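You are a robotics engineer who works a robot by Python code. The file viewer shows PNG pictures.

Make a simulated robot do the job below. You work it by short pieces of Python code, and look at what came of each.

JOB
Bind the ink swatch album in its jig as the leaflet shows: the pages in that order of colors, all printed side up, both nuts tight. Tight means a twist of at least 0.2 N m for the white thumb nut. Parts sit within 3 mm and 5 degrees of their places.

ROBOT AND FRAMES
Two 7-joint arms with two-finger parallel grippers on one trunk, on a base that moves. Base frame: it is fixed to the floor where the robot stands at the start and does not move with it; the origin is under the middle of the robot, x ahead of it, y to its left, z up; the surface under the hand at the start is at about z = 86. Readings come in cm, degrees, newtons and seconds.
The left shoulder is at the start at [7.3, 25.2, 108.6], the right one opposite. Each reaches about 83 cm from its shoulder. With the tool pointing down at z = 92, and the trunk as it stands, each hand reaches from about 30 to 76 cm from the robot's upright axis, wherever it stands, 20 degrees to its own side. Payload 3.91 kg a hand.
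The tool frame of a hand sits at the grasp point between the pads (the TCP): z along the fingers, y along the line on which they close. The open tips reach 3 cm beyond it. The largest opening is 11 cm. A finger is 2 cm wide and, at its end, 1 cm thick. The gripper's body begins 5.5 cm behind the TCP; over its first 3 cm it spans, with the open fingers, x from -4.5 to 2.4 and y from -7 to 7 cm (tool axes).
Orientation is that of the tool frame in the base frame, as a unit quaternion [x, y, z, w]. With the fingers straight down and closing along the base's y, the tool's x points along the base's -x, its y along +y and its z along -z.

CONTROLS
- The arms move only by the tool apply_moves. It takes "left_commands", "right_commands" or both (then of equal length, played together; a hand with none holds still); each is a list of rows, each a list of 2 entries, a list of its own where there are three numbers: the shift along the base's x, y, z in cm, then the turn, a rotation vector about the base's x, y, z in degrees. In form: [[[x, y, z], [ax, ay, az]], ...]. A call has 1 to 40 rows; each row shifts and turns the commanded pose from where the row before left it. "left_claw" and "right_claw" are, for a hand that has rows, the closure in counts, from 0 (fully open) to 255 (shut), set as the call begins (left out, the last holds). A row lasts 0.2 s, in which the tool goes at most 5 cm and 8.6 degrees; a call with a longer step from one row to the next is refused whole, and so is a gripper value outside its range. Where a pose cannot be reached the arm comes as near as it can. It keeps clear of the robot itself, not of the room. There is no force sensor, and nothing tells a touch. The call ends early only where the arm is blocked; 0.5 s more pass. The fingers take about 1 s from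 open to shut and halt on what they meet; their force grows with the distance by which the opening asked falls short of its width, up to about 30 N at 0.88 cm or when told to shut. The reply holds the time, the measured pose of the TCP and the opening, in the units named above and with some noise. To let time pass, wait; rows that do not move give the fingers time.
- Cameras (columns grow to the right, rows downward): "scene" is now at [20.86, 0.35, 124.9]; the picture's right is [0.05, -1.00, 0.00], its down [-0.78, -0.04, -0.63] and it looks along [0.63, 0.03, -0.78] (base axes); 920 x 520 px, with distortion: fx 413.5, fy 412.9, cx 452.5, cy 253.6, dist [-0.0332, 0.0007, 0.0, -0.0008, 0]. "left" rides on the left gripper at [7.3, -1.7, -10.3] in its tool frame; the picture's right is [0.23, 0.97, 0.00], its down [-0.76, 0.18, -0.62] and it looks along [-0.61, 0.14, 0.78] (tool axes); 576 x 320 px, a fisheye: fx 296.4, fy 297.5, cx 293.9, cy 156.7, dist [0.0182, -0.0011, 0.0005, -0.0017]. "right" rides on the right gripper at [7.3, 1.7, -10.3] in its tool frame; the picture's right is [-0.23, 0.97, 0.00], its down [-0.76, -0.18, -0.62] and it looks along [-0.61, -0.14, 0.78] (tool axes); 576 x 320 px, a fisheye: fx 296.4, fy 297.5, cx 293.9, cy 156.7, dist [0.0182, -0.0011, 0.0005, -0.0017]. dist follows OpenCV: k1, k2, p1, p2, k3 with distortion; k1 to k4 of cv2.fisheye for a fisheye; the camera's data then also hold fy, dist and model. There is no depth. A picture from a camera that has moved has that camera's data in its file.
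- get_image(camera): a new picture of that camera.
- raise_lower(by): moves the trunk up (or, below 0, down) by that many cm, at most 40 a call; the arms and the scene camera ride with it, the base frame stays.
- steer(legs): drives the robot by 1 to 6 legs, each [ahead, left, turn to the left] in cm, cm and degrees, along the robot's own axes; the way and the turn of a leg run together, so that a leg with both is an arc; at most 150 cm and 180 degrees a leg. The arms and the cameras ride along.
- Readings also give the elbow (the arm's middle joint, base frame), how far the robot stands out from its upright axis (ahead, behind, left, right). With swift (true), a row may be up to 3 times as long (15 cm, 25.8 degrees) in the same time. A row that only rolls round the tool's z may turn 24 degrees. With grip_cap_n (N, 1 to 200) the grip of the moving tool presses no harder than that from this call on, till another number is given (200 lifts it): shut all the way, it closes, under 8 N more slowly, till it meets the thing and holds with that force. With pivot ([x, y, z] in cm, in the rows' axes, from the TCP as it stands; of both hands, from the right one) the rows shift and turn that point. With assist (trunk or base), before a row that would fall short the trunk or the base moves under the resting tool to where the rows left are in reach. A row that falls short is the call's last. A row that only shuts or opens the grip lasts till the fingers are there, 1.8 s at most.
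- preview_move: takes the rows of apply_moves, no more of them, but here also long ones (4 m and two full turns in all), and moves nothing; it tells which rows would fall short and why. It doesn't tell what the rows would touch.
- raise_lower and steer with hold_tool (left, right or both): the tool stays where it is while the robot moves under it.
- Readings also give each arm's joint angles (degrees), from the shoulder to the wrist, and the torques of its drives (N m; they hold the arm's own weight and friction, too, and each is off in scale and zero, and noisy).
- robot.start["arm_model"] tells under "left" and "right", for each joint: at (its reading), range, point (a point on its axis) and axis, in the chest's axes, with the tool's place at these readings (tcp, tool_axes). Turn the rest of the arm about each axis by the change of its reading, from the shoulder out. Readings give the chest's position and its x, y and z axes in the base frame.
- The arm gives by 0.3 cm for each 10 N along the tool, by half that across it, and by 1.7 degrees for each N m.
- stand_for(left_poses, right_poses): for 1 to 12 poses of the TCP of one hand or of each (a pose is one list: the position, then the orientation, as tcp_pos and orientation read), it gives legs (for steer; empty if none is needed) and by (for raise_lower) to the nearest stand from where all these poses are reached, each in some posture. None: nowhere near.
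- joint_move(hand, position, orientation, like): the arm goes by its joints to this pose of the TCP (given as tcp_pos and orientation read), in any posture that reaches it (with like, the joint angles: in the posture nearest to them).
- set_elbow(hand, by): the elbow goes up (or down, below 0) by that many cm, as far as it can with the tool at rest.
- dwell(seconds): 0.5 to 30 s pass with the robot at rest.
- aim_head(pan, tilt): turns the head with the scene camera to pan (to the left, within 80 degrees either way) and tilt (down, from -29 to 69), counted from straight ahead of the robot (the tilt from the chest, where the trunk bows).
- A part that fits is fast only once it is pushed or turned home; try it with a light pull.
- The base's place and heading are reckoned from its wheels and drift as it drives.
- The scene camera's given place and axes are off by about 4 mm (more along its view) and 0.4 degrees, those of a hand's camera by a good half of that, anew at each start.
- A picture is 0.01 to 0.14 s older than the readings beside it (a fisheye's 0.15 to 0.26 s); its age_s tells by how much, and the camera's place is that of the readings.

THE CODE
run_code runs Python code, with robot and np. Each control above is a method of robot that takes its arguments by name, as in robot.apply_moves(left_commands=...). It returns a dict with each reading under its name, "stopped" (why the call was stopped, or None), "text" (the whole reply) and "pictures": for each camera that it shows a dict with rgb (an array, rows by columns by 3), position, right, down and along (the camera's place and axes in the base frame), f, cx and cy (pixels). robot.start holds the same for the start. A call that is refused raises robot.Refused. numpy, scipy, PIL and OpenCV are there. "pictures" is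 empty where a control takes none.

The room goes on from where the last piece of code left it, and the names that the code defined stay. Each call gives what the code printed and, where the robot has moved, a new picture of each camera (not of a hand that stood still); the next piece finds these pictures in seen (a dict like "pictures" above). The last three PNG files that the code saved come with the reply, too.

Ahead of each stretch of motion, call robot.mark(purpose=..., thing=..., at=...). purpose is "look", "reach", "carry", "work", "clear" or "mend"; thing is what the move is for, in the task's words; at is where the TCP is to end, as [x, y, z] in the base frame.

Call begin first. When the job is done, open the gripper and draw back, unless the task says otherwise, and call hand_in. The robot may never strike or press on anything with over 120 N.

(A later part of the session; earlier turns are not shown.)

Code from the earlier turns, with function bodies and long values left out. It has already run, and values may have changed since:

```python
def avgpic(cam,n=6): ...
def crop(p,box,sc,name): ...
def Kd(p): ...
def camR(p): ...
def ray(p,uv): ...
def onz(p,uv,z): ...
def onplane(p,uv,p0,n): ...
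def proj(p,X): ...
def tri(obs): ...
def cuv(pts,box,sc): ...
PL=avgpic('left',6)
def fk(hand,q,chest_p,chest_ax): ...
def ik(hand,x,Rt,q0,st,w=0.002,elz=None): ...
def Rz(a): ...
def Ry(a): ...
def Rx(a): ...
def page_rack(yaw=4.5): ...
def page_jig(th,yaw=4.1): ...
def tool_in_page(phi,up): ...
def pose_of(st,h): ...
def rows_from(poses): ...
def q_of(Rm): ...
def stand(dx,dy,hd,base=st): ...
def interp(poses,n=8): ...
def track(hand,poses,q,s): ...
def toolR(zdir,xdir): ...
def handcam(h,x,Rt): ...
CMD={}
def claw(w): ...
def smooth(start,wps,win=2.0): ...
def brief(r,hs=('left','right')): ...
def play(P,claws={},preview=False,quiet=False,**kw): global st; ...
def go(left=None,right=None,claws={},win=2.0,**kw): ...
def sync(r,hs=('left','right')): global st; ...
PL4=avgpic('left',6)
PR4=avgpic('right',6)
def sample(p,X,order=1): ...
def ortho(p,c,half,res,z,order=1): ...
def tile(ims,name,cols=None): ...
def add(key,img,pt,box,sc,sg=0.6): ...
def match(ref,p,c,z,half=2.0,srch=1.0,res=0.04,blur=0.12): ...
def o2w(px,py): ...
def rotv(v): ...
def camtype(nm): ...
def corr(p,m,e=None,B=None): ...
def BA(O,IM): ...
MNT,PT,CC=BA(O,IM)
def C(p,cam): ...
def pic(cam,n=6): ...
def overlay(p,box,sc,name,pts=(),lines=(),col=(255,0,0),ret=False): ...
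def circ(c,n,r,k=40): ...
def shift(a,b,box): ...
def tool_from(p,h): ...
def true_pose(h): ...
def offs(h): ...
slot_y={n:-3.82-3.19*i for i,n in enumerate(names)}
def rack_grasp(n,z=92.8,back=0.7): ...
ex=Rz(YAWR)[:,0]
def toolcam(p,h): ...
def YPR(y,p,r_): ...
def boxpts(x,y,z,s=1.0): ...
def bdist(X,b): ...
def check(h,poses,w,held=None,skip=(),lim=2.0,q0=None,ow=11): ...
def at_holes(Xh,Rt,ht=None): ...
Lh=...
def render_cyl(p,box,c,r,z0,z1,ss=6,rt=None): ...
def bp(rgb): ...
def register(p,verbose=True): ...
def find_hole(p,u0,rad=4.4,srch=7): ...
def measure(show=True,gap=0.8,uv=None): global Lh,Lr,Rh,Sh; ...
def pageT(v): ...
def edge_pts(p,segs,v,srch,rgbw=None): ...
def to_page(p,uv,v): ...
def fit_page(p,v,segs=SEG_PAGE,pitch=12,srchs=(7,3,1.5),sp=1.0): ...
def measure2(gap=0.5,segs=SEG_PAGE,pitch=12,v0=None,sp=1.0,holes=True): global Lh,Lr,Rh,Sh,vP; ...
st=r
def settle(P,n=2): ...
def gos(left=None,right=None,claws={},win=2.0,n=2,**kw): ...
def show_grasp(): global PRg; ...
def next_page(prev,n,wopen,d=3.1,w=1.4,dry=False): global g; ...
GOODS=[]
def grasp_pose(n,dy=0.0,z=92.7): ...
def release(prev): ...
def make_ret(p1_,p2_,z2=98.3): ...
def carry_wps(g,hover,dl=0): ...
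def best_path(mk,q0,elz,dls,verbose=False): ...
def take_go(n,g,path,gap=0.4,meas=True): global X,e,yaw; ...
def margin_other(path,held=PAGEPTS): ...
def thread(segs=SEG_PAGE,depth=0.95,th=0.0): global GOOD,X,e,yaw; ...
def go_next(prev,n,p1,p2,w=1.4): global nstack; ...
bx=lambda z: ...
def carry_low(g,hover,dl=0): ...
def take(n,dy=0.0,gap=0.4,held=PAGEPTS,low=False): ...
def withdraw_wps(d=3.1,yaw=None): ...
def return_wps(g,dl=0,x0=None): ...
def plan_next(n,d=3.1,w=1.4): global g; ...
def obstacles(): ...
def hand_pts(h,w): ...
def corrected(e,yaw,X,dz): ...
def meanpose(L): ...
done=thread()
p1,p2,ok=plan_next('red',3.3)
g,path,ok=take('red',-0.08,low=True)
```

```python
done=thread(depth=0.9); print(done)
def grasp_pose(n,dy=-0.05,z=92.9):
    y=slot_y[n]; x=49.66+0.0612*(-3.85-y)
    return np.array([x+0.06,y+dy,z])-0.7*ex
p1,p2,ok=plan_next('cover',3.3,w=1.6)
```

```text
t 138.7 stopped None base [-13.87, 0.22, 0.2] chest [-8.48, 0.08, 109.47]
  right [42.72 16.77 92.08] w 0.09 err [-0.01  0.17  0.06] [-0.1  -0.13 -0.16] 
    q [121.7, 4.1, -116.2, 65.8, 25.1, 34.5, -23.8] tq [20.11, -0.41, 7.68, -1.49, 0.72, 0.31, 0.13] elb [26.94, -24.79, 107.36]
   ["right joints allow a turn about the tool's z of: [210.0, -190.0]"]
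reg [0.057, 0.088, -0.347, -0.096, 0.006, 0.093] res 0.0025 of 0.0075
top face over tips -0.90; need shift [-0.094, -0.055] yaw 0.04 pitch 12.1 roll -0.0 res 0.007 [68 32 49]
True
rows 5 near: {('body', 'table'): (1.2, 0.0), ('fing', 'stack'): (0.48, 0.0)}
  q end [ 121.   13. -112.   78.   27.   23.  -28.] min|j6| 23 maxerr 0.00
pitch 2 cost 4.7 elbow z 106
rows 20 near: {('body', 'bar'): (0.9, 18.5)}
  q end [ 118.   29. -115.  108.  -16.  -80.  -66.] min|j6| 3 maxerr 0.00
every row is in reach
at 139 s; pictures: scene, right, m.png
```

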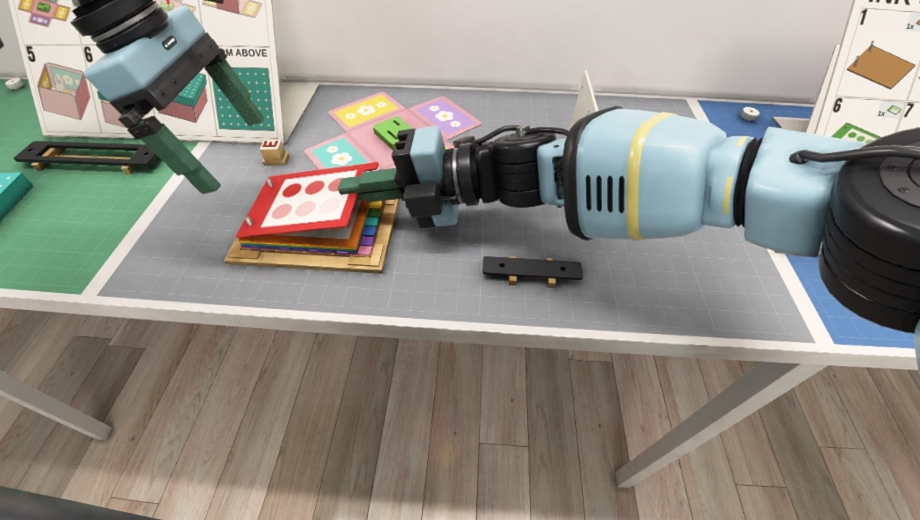

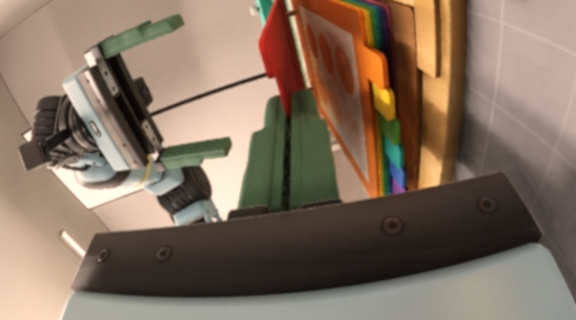

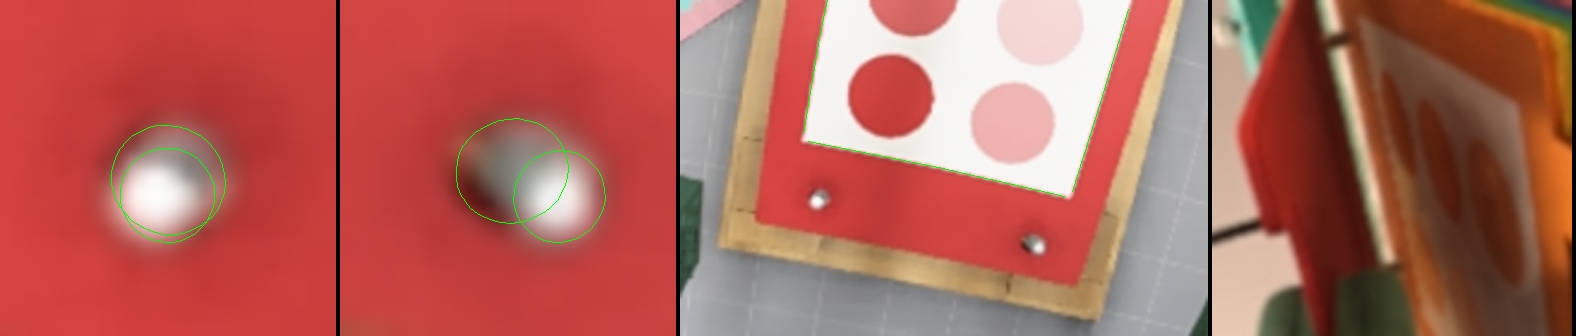

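```python
if ok and done: go_next('red','cover',p1,p2,w=1.6)
e_,y_,X_=measure2(-1.53,pitch=0,holes=False)
```

```text
t 145.3 stopped None base [-13.87, 0.22, 0.2] chest [-8.48, 0.07, 109.48]
  right [ 49.26 -10.26  92.96] w 1.58 err [-0.15  0.03  0.06] [ 0.32  0.01 -0.1 ] 
    q [117.7, 28.6, -114.0, 107.8, -15.6, -79.9, -66.0] tq [16.19, -0.32, 8.63, 1.18, -0.71, -0.36, 0.13] elb [23.65, -38.53, 105.27]
   ["right joints allow a turn about the tool's z of: [330.0, -130.0]"]
reg [0.043, 0.109, -0.368, -0.092, -0.002, 0.091] res 0.0026 of 0.0075
top face over tips -1.56; need shift [-0.085, 0.083] yaw 0.00 pitch 0.3 roll -0.0 res 0.008 [68 32 49]
at 145 s; pictures: scene, right, g.png, a.png, m.png
```

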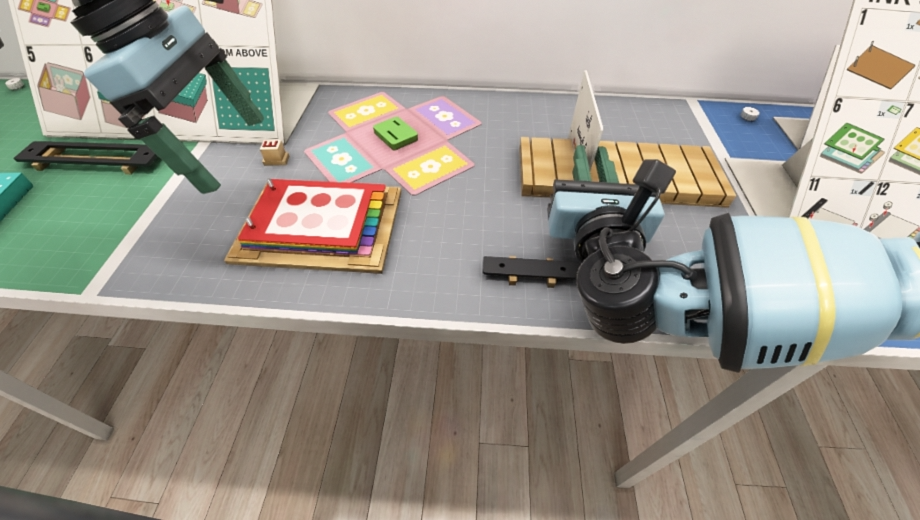

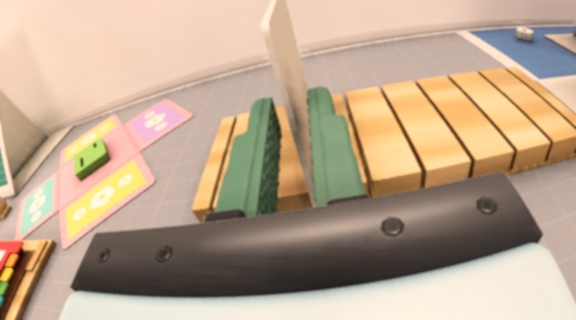

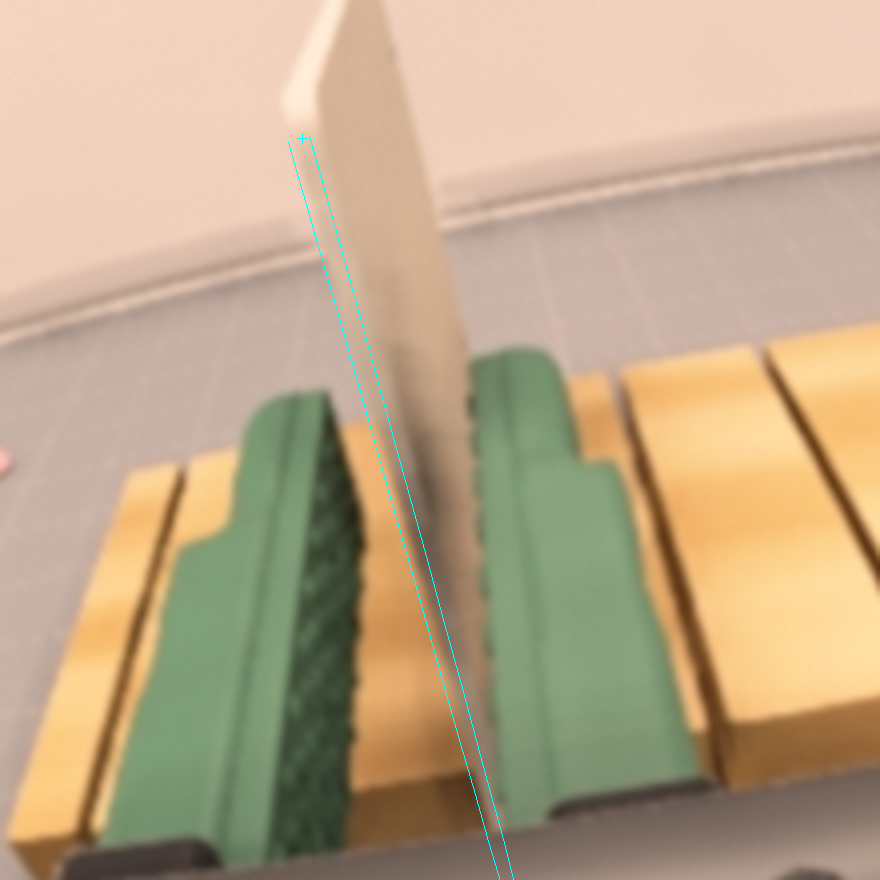

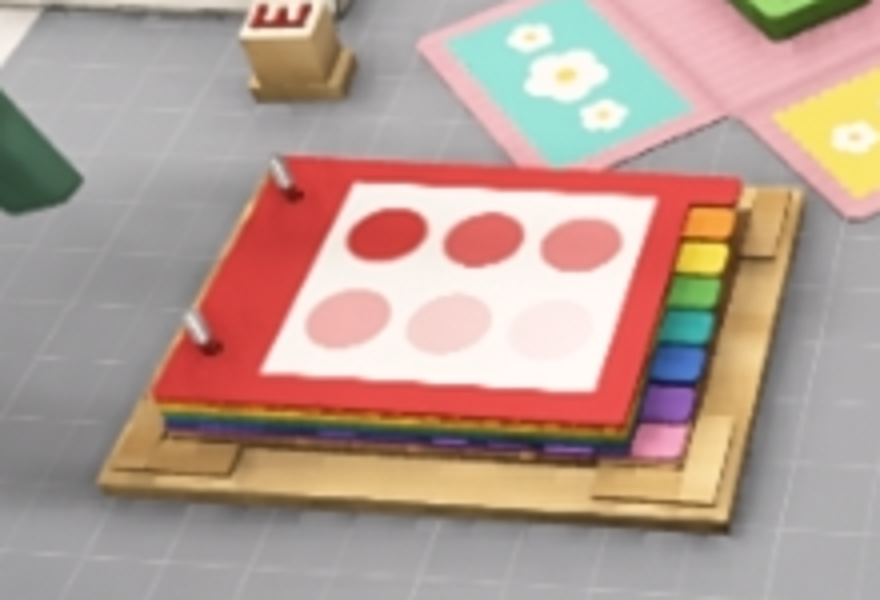

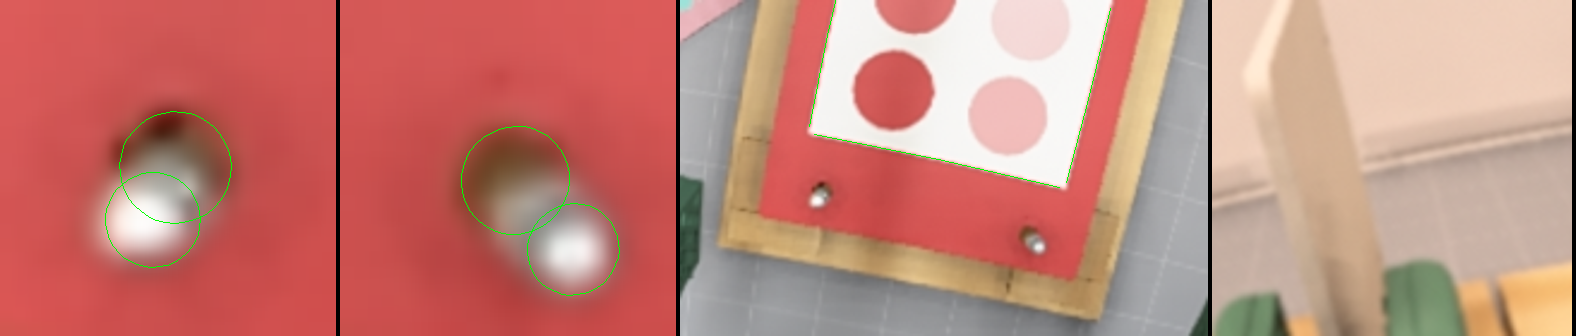

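```python
GOOD=meanpose(GOODS)
COVPTS=boxpts((-6.5,4.9),(-.15,.15),(0.7,15.2),1.0)
g,path,ok=take('cover',-0.03,gap=0.55,held=COVPTS,low=True)
if ok and take_go('cover',g,path,meas=False):
    e,yaw,X=measure(gap=0.9); crop(Lh,(174,0,404,150),6,'a.png')
```

```text
pitch 4 cost 3.2 elbow z 109
rows 22 near: {('body', 'bar'): (1.11, 0.0), ('held', 'table'): (0.3, 0.0), ('held', 't0'): (0.55, 22.0), ('held', 't1'): (0.46, 22.0)}
  q end [ 124.    4. -117.   67.   27.   35.  -24.] min|j6| 3 maxerr 0.00
to left hand 4.4
held margin 1.72
every row is in reach
width 0.21
t 151.2 stopped None base [-13.87, 0.22, 0.2] chest [-8.58, -0.05, 109.66]
  right [42.5  16.42 94.05] w 0.21 err [-0.2  -0.21  0.23] [-0.27  0.04 -0.02] 
    q [124.3, 4.2, -117.7, 67.2, 28.1, 34.6, -24.0] tq [19.28, 0.88, 8.11, -1.14, 0.66, 0.36, 0.11] elb [26.27, -24.9, 109.39]
   ["right joints allow a turn about the tool's z of: [210.0, -190.0]"]
reg [0.05, 0.093, -0.346, -0.089, -0.006, 0.091] res 0.0026 of 0.0075
holes [([331.03, 103.3], np.float64(3.97), np.float64(0.15)), ([236.07, 83.76], np.float64(4.09), np.float64(0.16))]
top face of page at holes is 0.75 over the tips; need shift [-0.029, 0.078] yaw -0.12
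at 151 s; pictures: scene, right, m.png, a.png
```

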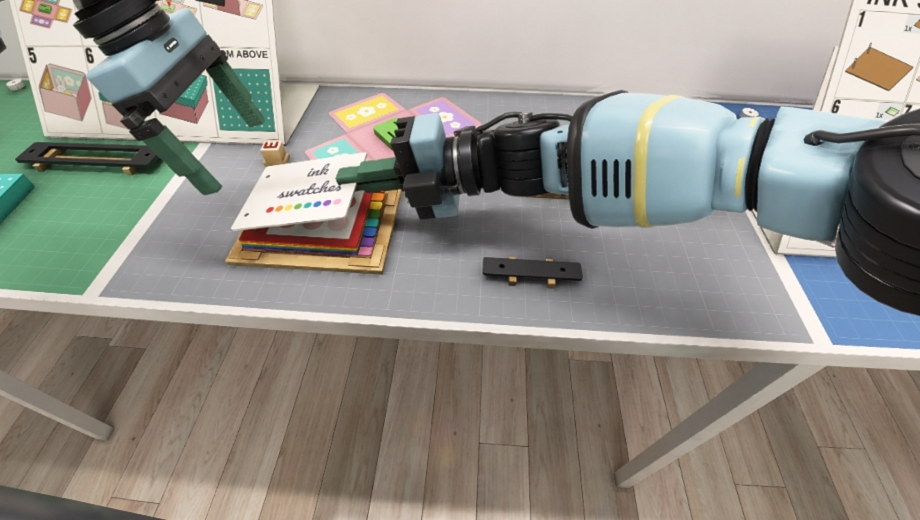

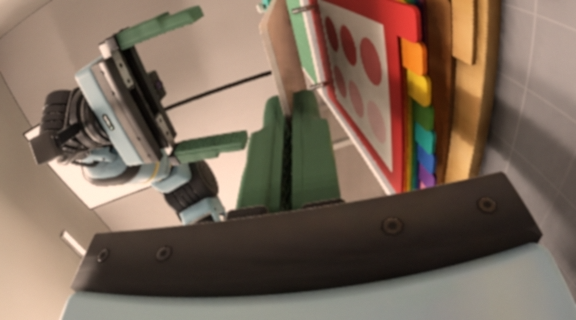

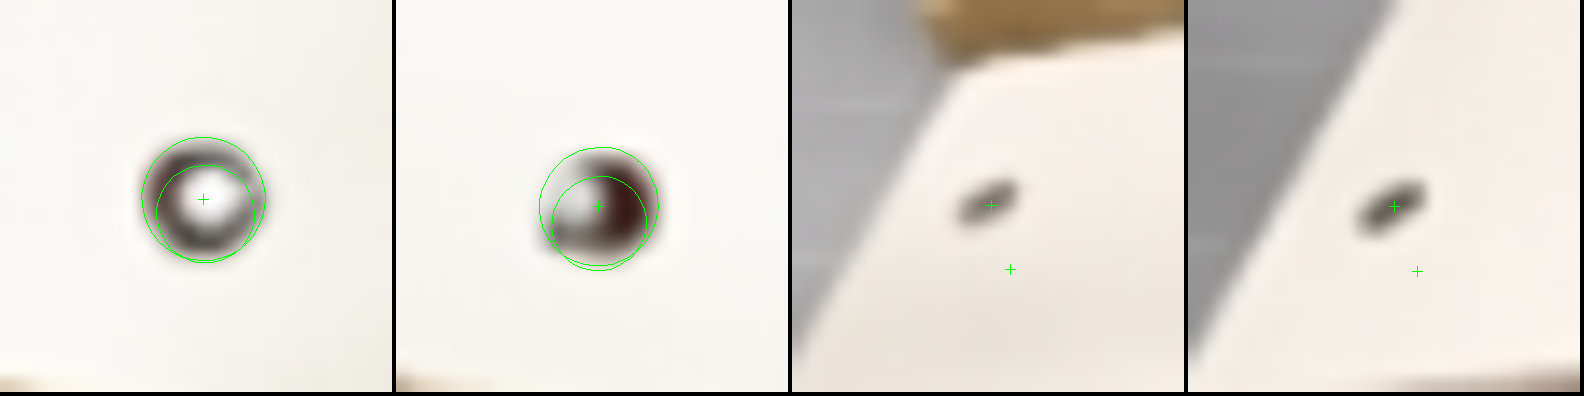

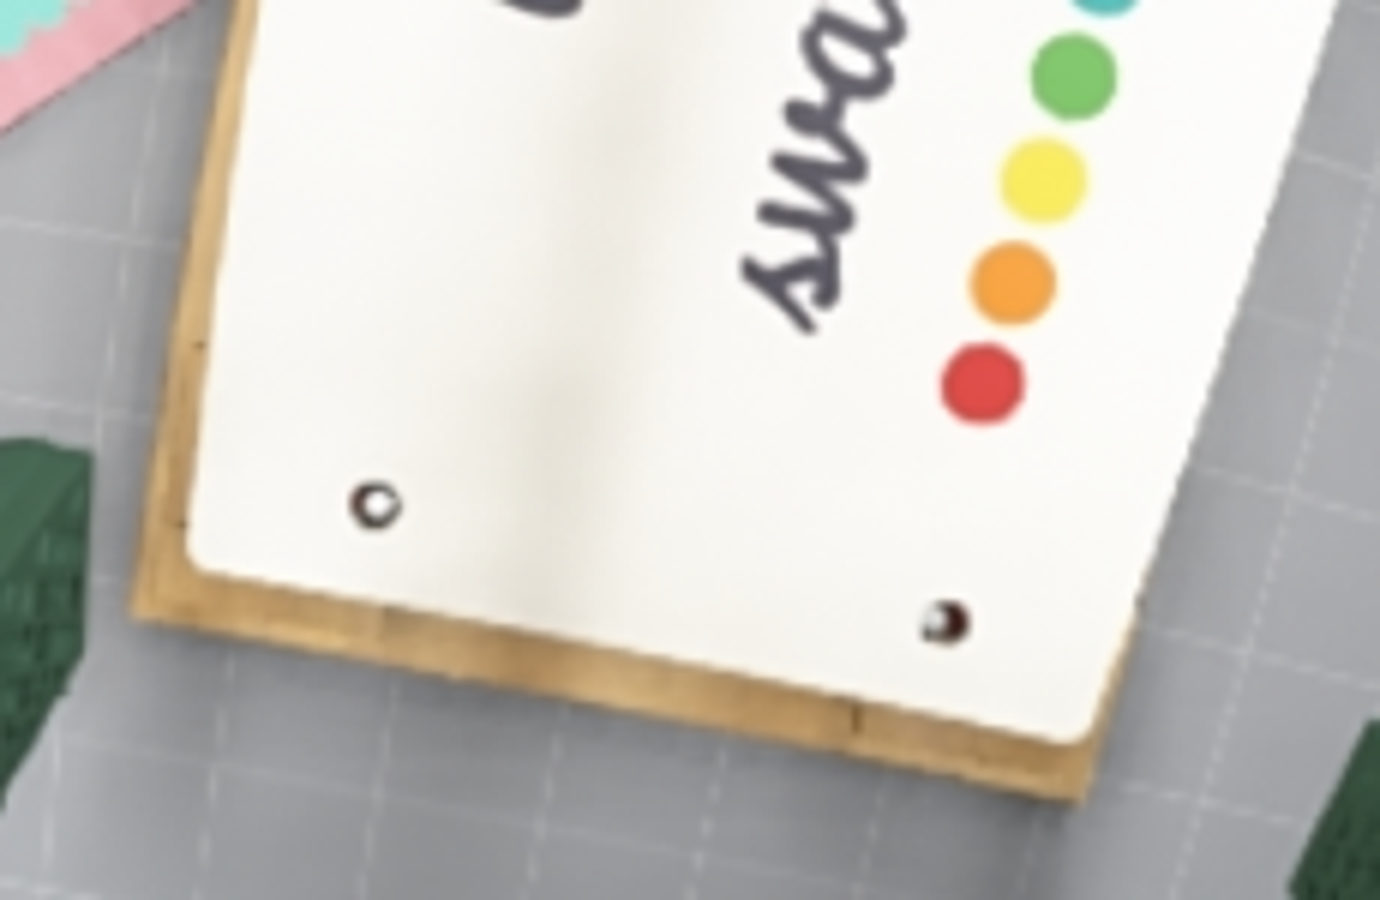

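```python
SEG_COV=[((-1.195,-5.2),(-1.195,5.2)),((-0.7,5.675),(7,5.675)),((-0.7,-5.675),(7,-5.675))]
e,yaw,X=measure2(0.9,SEG_COV)
```

```text
reg [0.053, 0.092, -0.345, -0.088, -0.0, 0.095] res 0.0027 of 0.0075
top face over tips 0.84; need shift [-0.035, 0.081] yaw -0.11 pitch 12.0 roll -0.0 res 0.008 [86 49 64]
  holes in page frame [[0.013, -3.461], [0.011, 3.468]]
at 151 s; pictures: m.png
```

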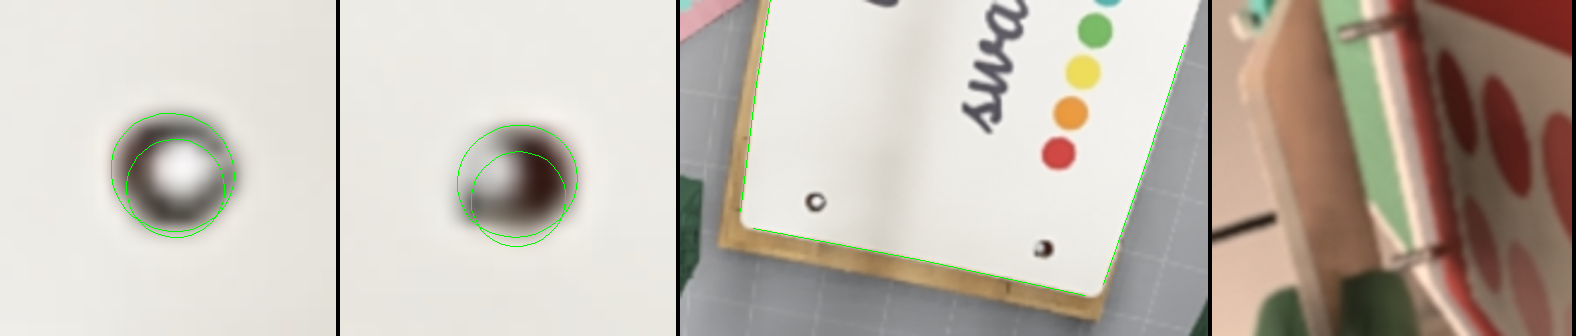

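```python
done=thread(SEG_COV,depth=0.8,th=0.1); print(done)
```

```text
t 153.1 stopped None base [-13.87, 0.22, 0.2] chest [-8.58, -0.03, 109.66]
  right [42.44 16.69 92.22] w 0.21 err [-0.2  -0.01  0.05] [-0.11  0.12 -0.  ] 
    q [122.1, 3.9, -117.5, 66.0, 27.4, 34.9, -25.1] tq [20.22, -0.05, 7.33, -1.64, 0.61, 0.37, 0.13] elb [27.04, -24.47, 108.4]
   ["right joints allow a turn about the tool's z of: [210.0, -190.0]"]
reg [0.048, 0.08, -0.335, -0.096, 0.0, 0.092] res 0.0028 of 0.0075
top face over tips -0.72; need shift [-0.027, 0.013] yaw -0.00 pitch 12.1 roll -0.2 res 0.008 [86 52 64]
True
at 153 s; pictures: scene, right, m.png
```

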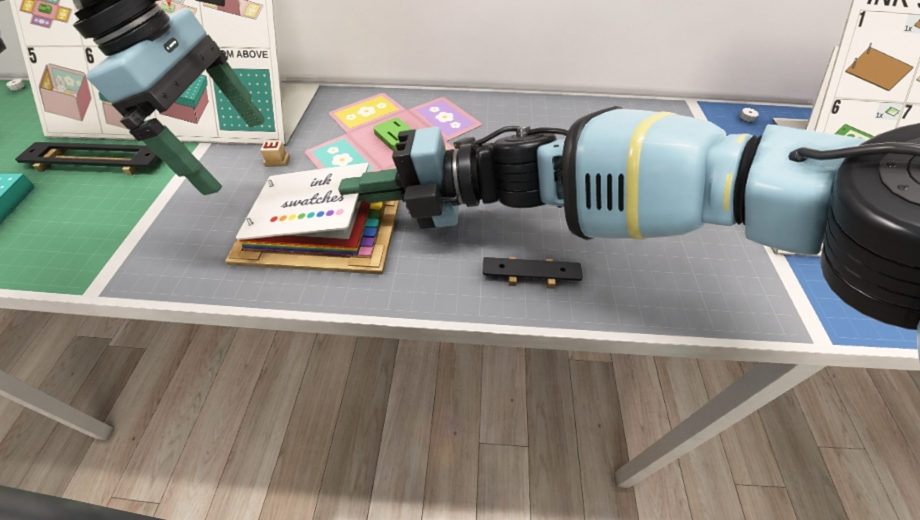

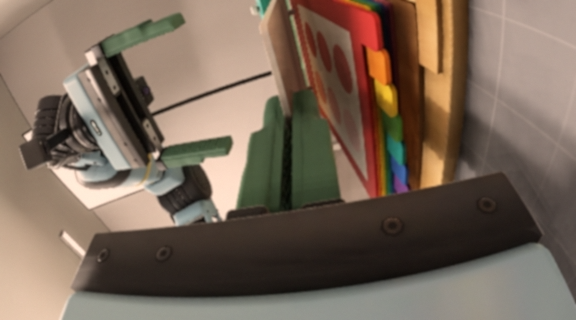

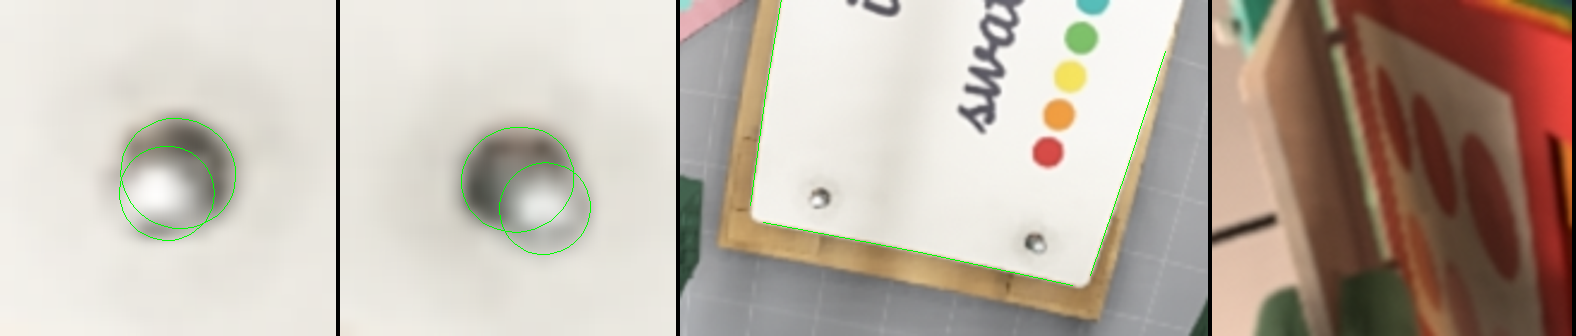

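```python
Sb=pic('scene',8)
tile([ortho(p,(37,-3.9),(4,7.5),0.02,87.43,3) for p in (CC['P3'],CC['PL4'],CC['P0'],Sb)],'a.png',2)
crop(CC['P3'],(460,355,600,420),11,'b.png')
crop(Sb,(720,85,820,155),10,'c.png')
print(tri([(CC['P2'],[335.2,132.2]),(Sb,[14.5,82.0])]))
```

```text
(array([68.31, 94.7 , 88.19]), [array([0.3, 0.4]), array([-0.7, -0.3])])
at 153 s; pictures: a.png, b.png, c.png
```

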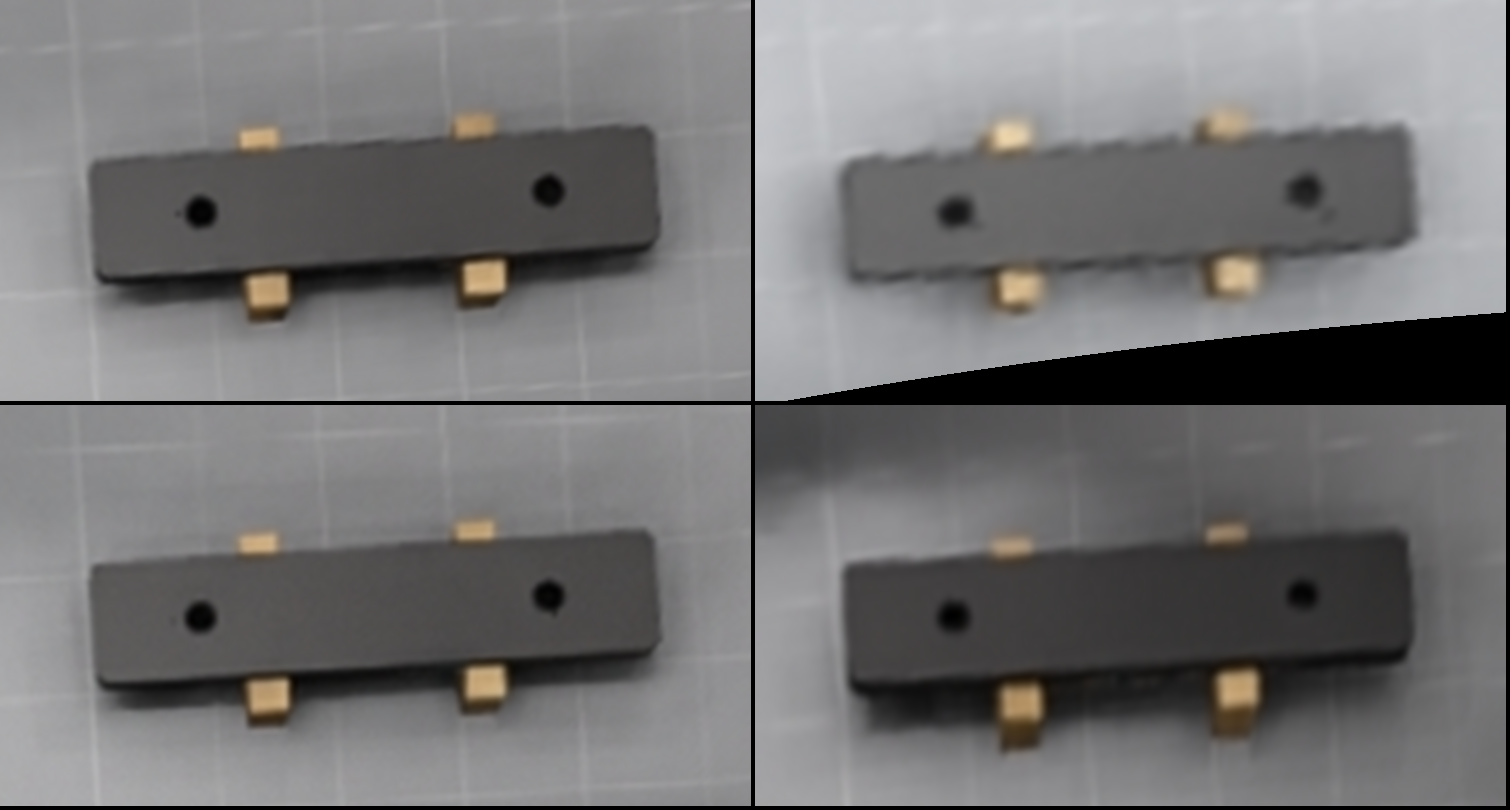

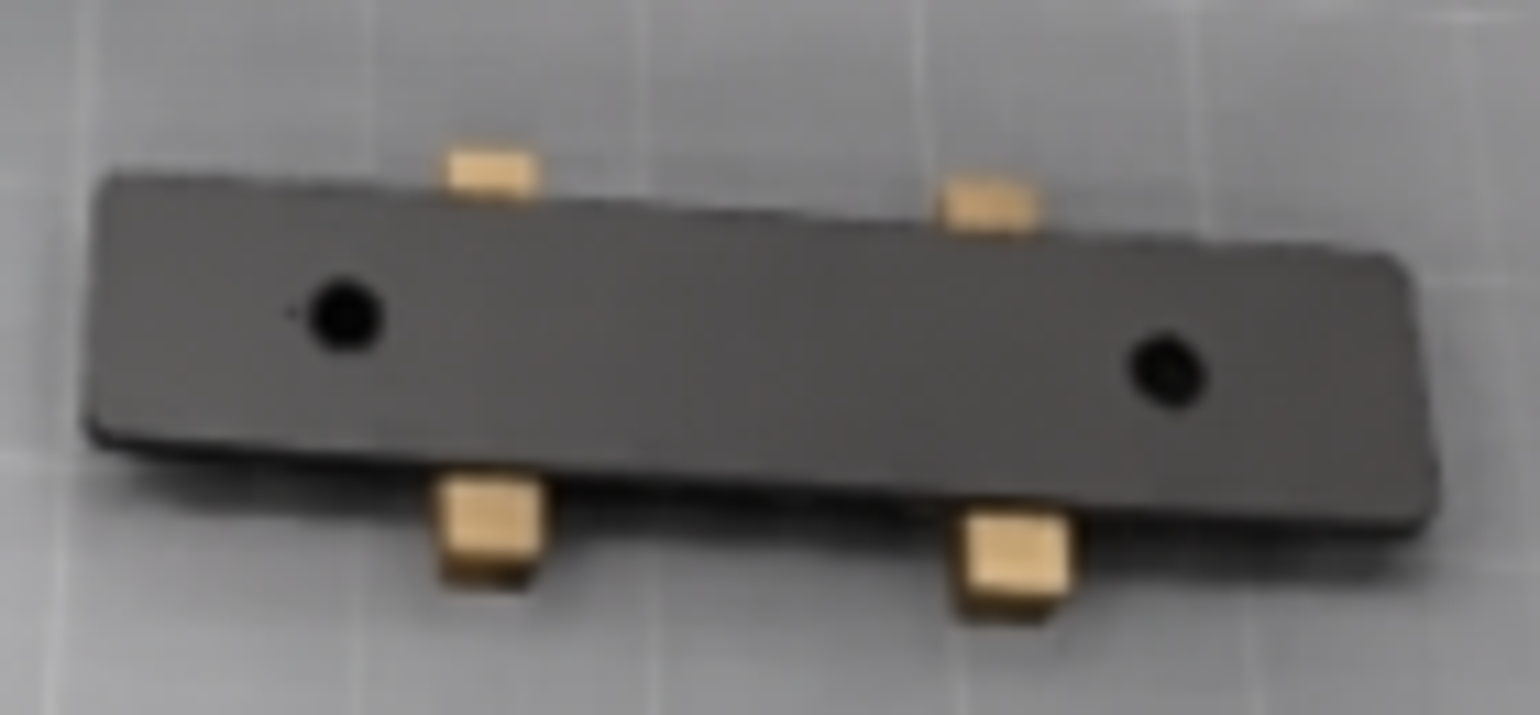

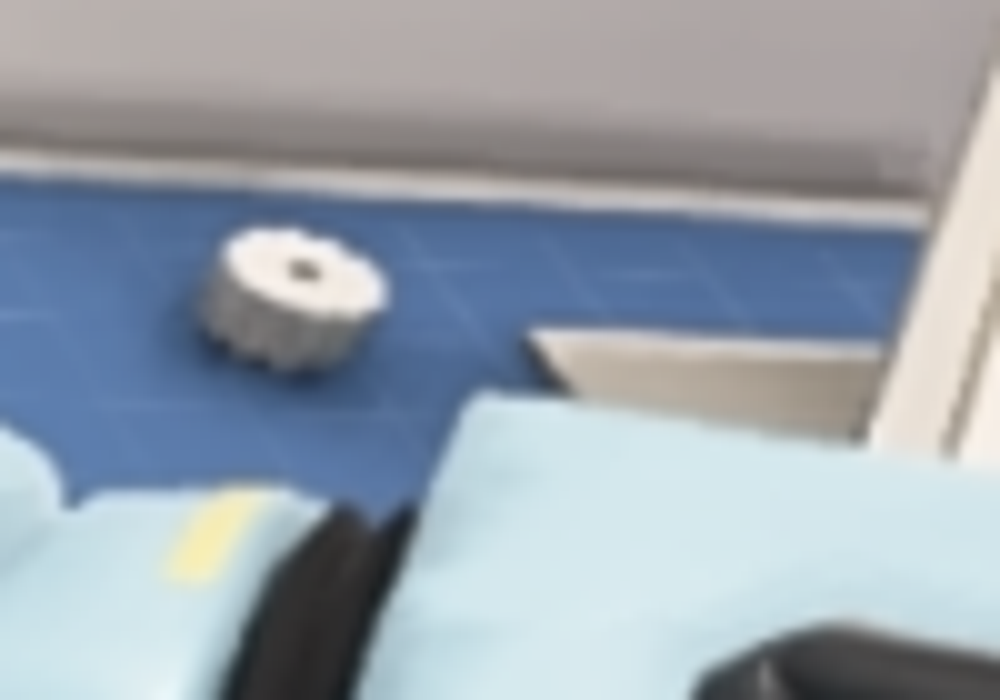

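```python
print('legs',onz(Sb,[[617,474],[620,486],[634,484],[108,428],[110,437],[100,440]],0))
print('front edge',onz(Sb,[[0,294],[460,322],[919,352]],86.1))
print('back edge',onz(Sb,[[320,84],[500,90],[700,99],[800,104]],86.1))
print('small sign foot',onz(Sb,cuv([(528,332),(880,345)],(720,85),10),86.3), onz(CC['P0'],cuv([(1513,280),(1580,358),(1650,131)],(0,0),2),86.3))
print('small sign top',tri([(CC['P0'],cuv((1650,131),(0,0),2)),(CC['P6'],cuv((545,180),(700,0),4))]))
print('ink foot',onz(CC['P6'],cuv([(330,648),(330,660),(160,735)],(700,0),4),86.3))
print('bunny',onz(CC['P2'],cuv([(657,365),(990,538),(1115,440)],(0,0),2),86.2))
bl=onz(CC['P2'],cuv((657,365),(0,0),2),86.2); br=onz(CC['P2'],cuv((990,538),(0,0),2),86.2); d=(br-bl)/np.linalg.norm(br-bl)
print(onplane(CC['P2'],cuv((738,60),(0,0),2),bl,d),onplane(CC['P2'],cuv((1143,134),(0,0),2),br,d))
print('nutL',onz(CC['P2'],[335.3,132.3],87.6),onz(Sb,[14.5,82],87.6), 'corner',onz(CC['P2'],cuv((1040,118),(140,100),6),86.1))
crop(Lh,(426,0,576,160),6,'a.png'); crop(Sb,(0,40,120,160),8,'b.png'); crop(Sb,(0,280,920,520),2,'c.png')
for k in ('stands out','trunk travel left (down, up)'): print(k,st[k])
```

```text
legs [[ 37.98 -40.03   0.  ]
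 [ 35.04 -40.54   0.  ]
 [ 36.01 -44.4    0.  ]
 [ 28.93 108.05   0.  ]
 [ 26.67 105.76   0.  ]
 [ 25.41 108.21  -0.  ]]
front edge [[ 25.41  57.67  86.1 ]
 [ 29.47   3.52  86.1 ]
 [ 32.16 -45.41  86.1 ]]
back edge [[ 77.02  36.35  86.1 ]
 [ 79.22   2.43  86.1 ]
 [ 81.65 -34.08  86.1 ]
 [ 83.08 -52.52  86.1 ]]
small sign foot [[ 76.9  -45.22  86.3 ]
 [ 77.57 -51.51  86.3 ]] [[ 76.82 -45.33  86.3 ]
 [ 67.61 -46.31  86.3 ]
 [103.16 -70.78  86.3 ]]
small sign top (array([ 74.39, -45.97,  99.78]), [array([ 0.3, -0.2]), array([-0.3,  0.2])])
ink foot [[ 63.64 -41.95  86.3 ]
 [ 62.86 -41.66  86.3 ]
 [ 57.27 -33.62  86.3 ]]
bunny [[55.11 77.33 86.2 ]
 [57.96 35.31 86.2 ]
 [76.09 36.13 86.2 ]]
[ 69.96  78.33 112.42] [ 72.77  36.32 112.4 ]
nutL [69.12 96.24 87.6 ] [69.18 95.93 87.6 ] corner [ 71.93 112.41  86.1 ]
stands out [67.5, 30.6, 58.3, 32.6]
trunk travel left (down, up) [-35.0, 16.4]
at 153 s; pictures: a.png, b.png, c.png
```

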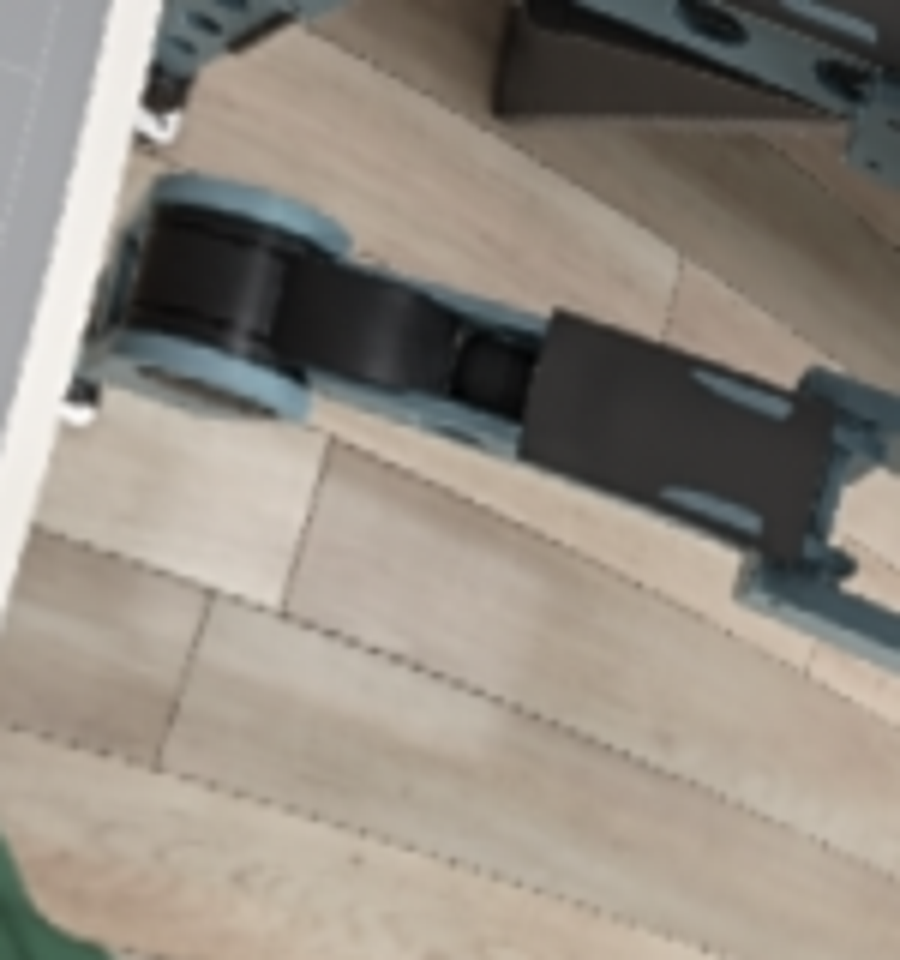

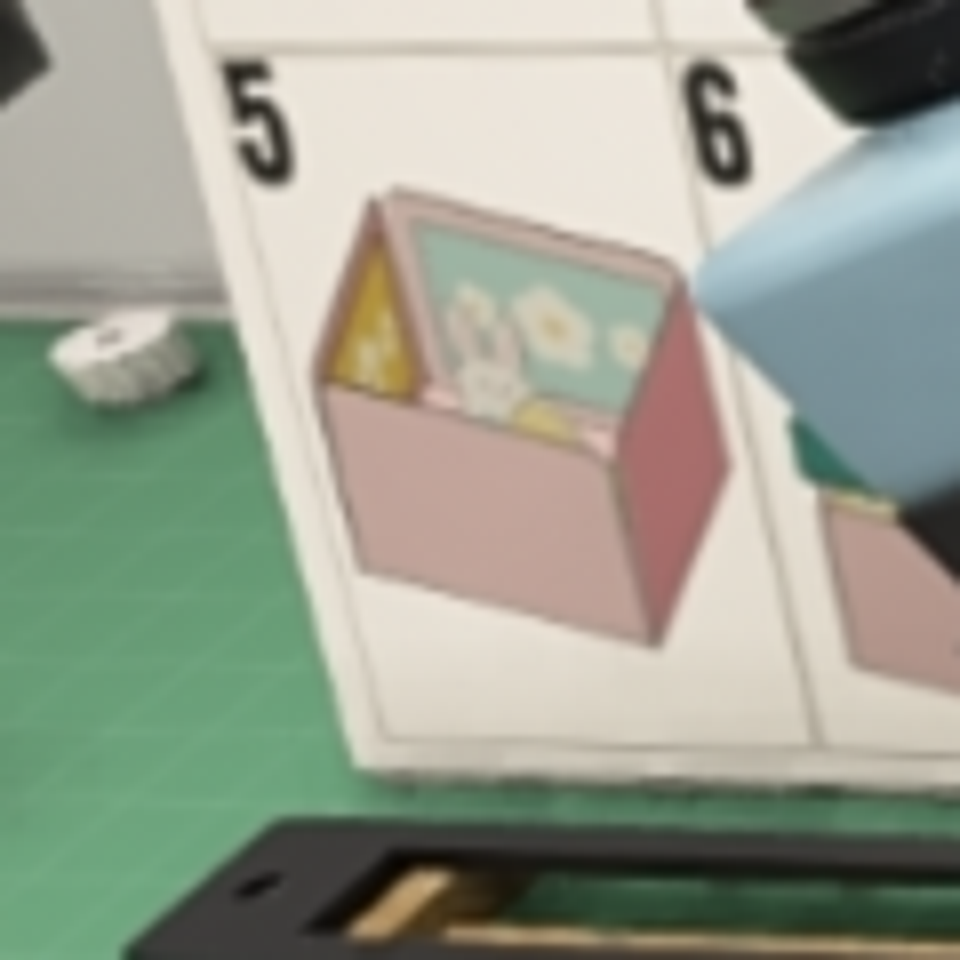

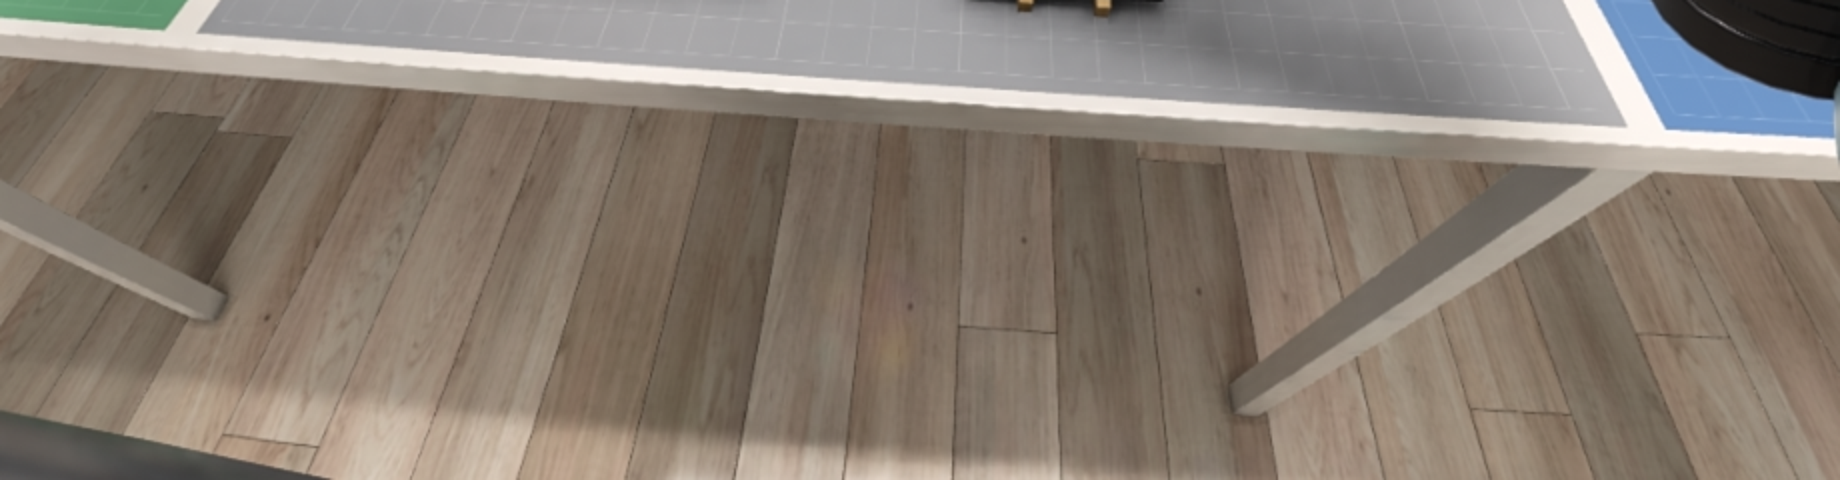

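```python
for nm,pt in dict(knee=(230,380),kneefront=(100,300),thigh=(680,440),hip=(800,560),foot=(80,410),foot2=(155,125),box=(500,112)).items():
    uv=cuv(pt,(426,0),6); print(nm,[(onplane(Lh,uv,[0,y,0],np.array([0,1.,0]))-[-13.87,0,0]).round(0).tolist() for y in (10,13,16)],onz(Lh,uv,3)-[-13.87,0,0])
def down(yaw): return Rz(yaw)@toolR([0,0,-1],[-1,0,0])
nutR=np.array([75.8,-40.4,87.6]); nutL=np.array([69.15,96.1,87.6])
for h in ('left','right'):
    for nm,n_ in (('R',nutR),('L',nutL)):
        p=[[*map(float,n_+[0,0,dz]),*q_of(down(0))] for dz in (1.8,12)]
        try: print(h,nm,robot.stand_for(**{h+'_poses':p})['text'])
        except Exception as ex_: print(h,nm,ex_)
tile([PL['rgb'],PL4['rgb'],PR4['rgb'],Lh['rgb']],'a.png',2)
```

```text
knee [[-10.0, 10.0, 17.0], [1.0, 13.0, 33.0], [13.0, 16.0, 50.0]] [-19.74   7.58   3.  ]
kneefront [[3.0, 10.0, 21.0], [13.0, 13.0, 37.0], [22.0, 16.0, 53.0]] [-7.43  6.56  3.  ]
thigh [[-5.0, 10.0, 58.0], [6.0, 13.0, 68.0], [16.0, 16.0, 77.0]] [-67.55  -7.28   3.  ]
hip [[-22.0, 10.0, 54.0], [-8.0, 13.0, 64.0], [6.0, 16.0, 74.0]] [-89.59  -4.92   3.  ]
foot [[-30.0, 10.0, -32.0], [-14.0, 13.0, -7.0], [1.0, 16.0, 19.0]] [-8.61 14.17  3.  ]
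foot2 [[24.0, 10.0, 57.0], [30.0, 13.0, 67.0], [35.0, 16.0, 76.0]] [-7.58 -6.55  3.  ]
box [[24.0, 10.0, 74.0], [29.0, 13.0, 81.0], [35.0, 16.0, 88.0]] [-37.13 -21.92   3.  ]
left R legs: [[22.5, -22.5, 0.0], [0.0, 0.0, -60.0]]
by: 0.0
left L legs: [[30.0, 52.5, 0.0]]
by: 0.0
right R legs: [[30.0, 0.0, 0.0], [0.0, 0.0, 15.0]]
by: 0.0
right L legs: [[15.0, 75.0, 0.0], [0.0, 0.0, 60.0]]
by: 0.0
at 153 s; pictures: scene, a.png
```

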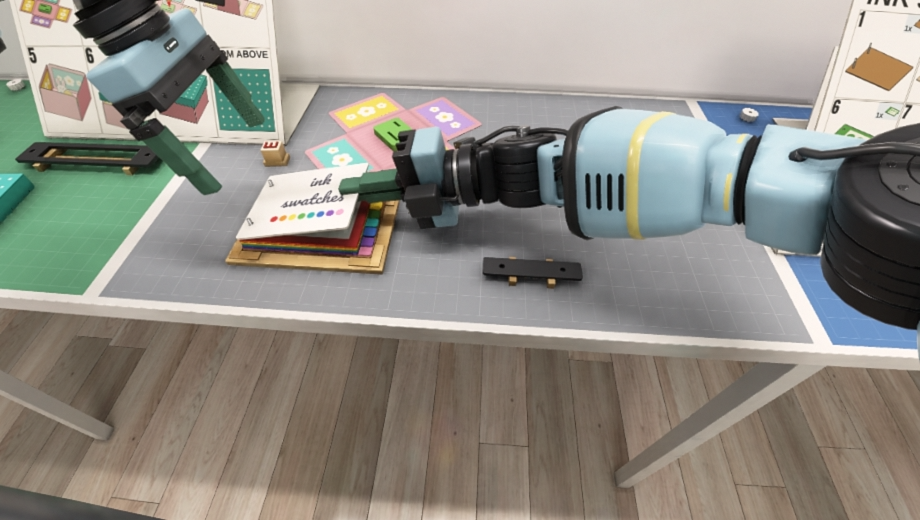

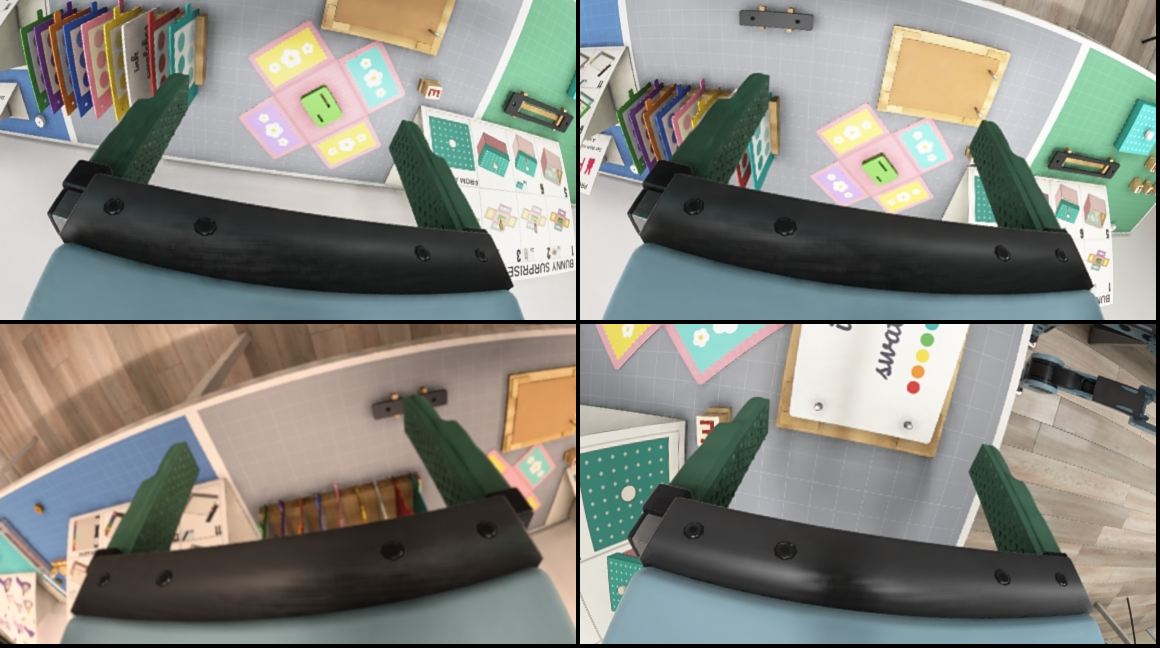

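```python
p1=smooth(CMD['right'],withdraw_wps(3.3),1.5); check('right',p1,2.2,lim=1.0)
robot.mark(purpose="clear", thing="cover", at=list(map(float,p1[-1][0])))
play({'right':[CMD['right']]*4},claws={'right':claw(2.2)},quiet=True)
play(settle({'right':p1},1)); nstack=9.5
e_,y_,X_=measure2(-1.25,SEG_COV,pitch=0,holes=False); COVREF=Lr; vCOV=vP.copy()
crop(pic('scene',4),(200,140,420,290),5,'a.png')
```

```text
rows 5 near: {('fing', 'stack'): (0.5, 0.0)}
  q end [ 122.   12. -113.   78.   30.   23.  -30.] min|j6| 23 maxerr 0.00
t 155.5 stopped None base [-13.87, 0.22, 0.2] chest [-8.57, -0.05, 109.65]
  right [42.62 13.55 92.68] w 2.19 err [-0.21  0.07  0.05] [-0.26  0.09 -0.23] 
    q [121.5, 12.5, -113.0, 78.3, 29.1, 22.2, -29.6] tq [18.78, -0.07, 8.99, -0.7, 0.57, 0.51, 0.13] elb [26.36, -29.99, 108.08]
   ["right joints allow a turn about the tool's z of: [220.0, -210.0]"]
reg [0.031, 0.032, -0.32, -0.043, -0.034, 0.086] res 0.0025 of 0.0075
top face over tips -1.24; need shift [-0.071, 0.096] yaw 0.05 pitch 0.0 roll -0.2 res 0.008 [86 52 64]
at 156 s; pictures: scene, right, m.png, a.png
```

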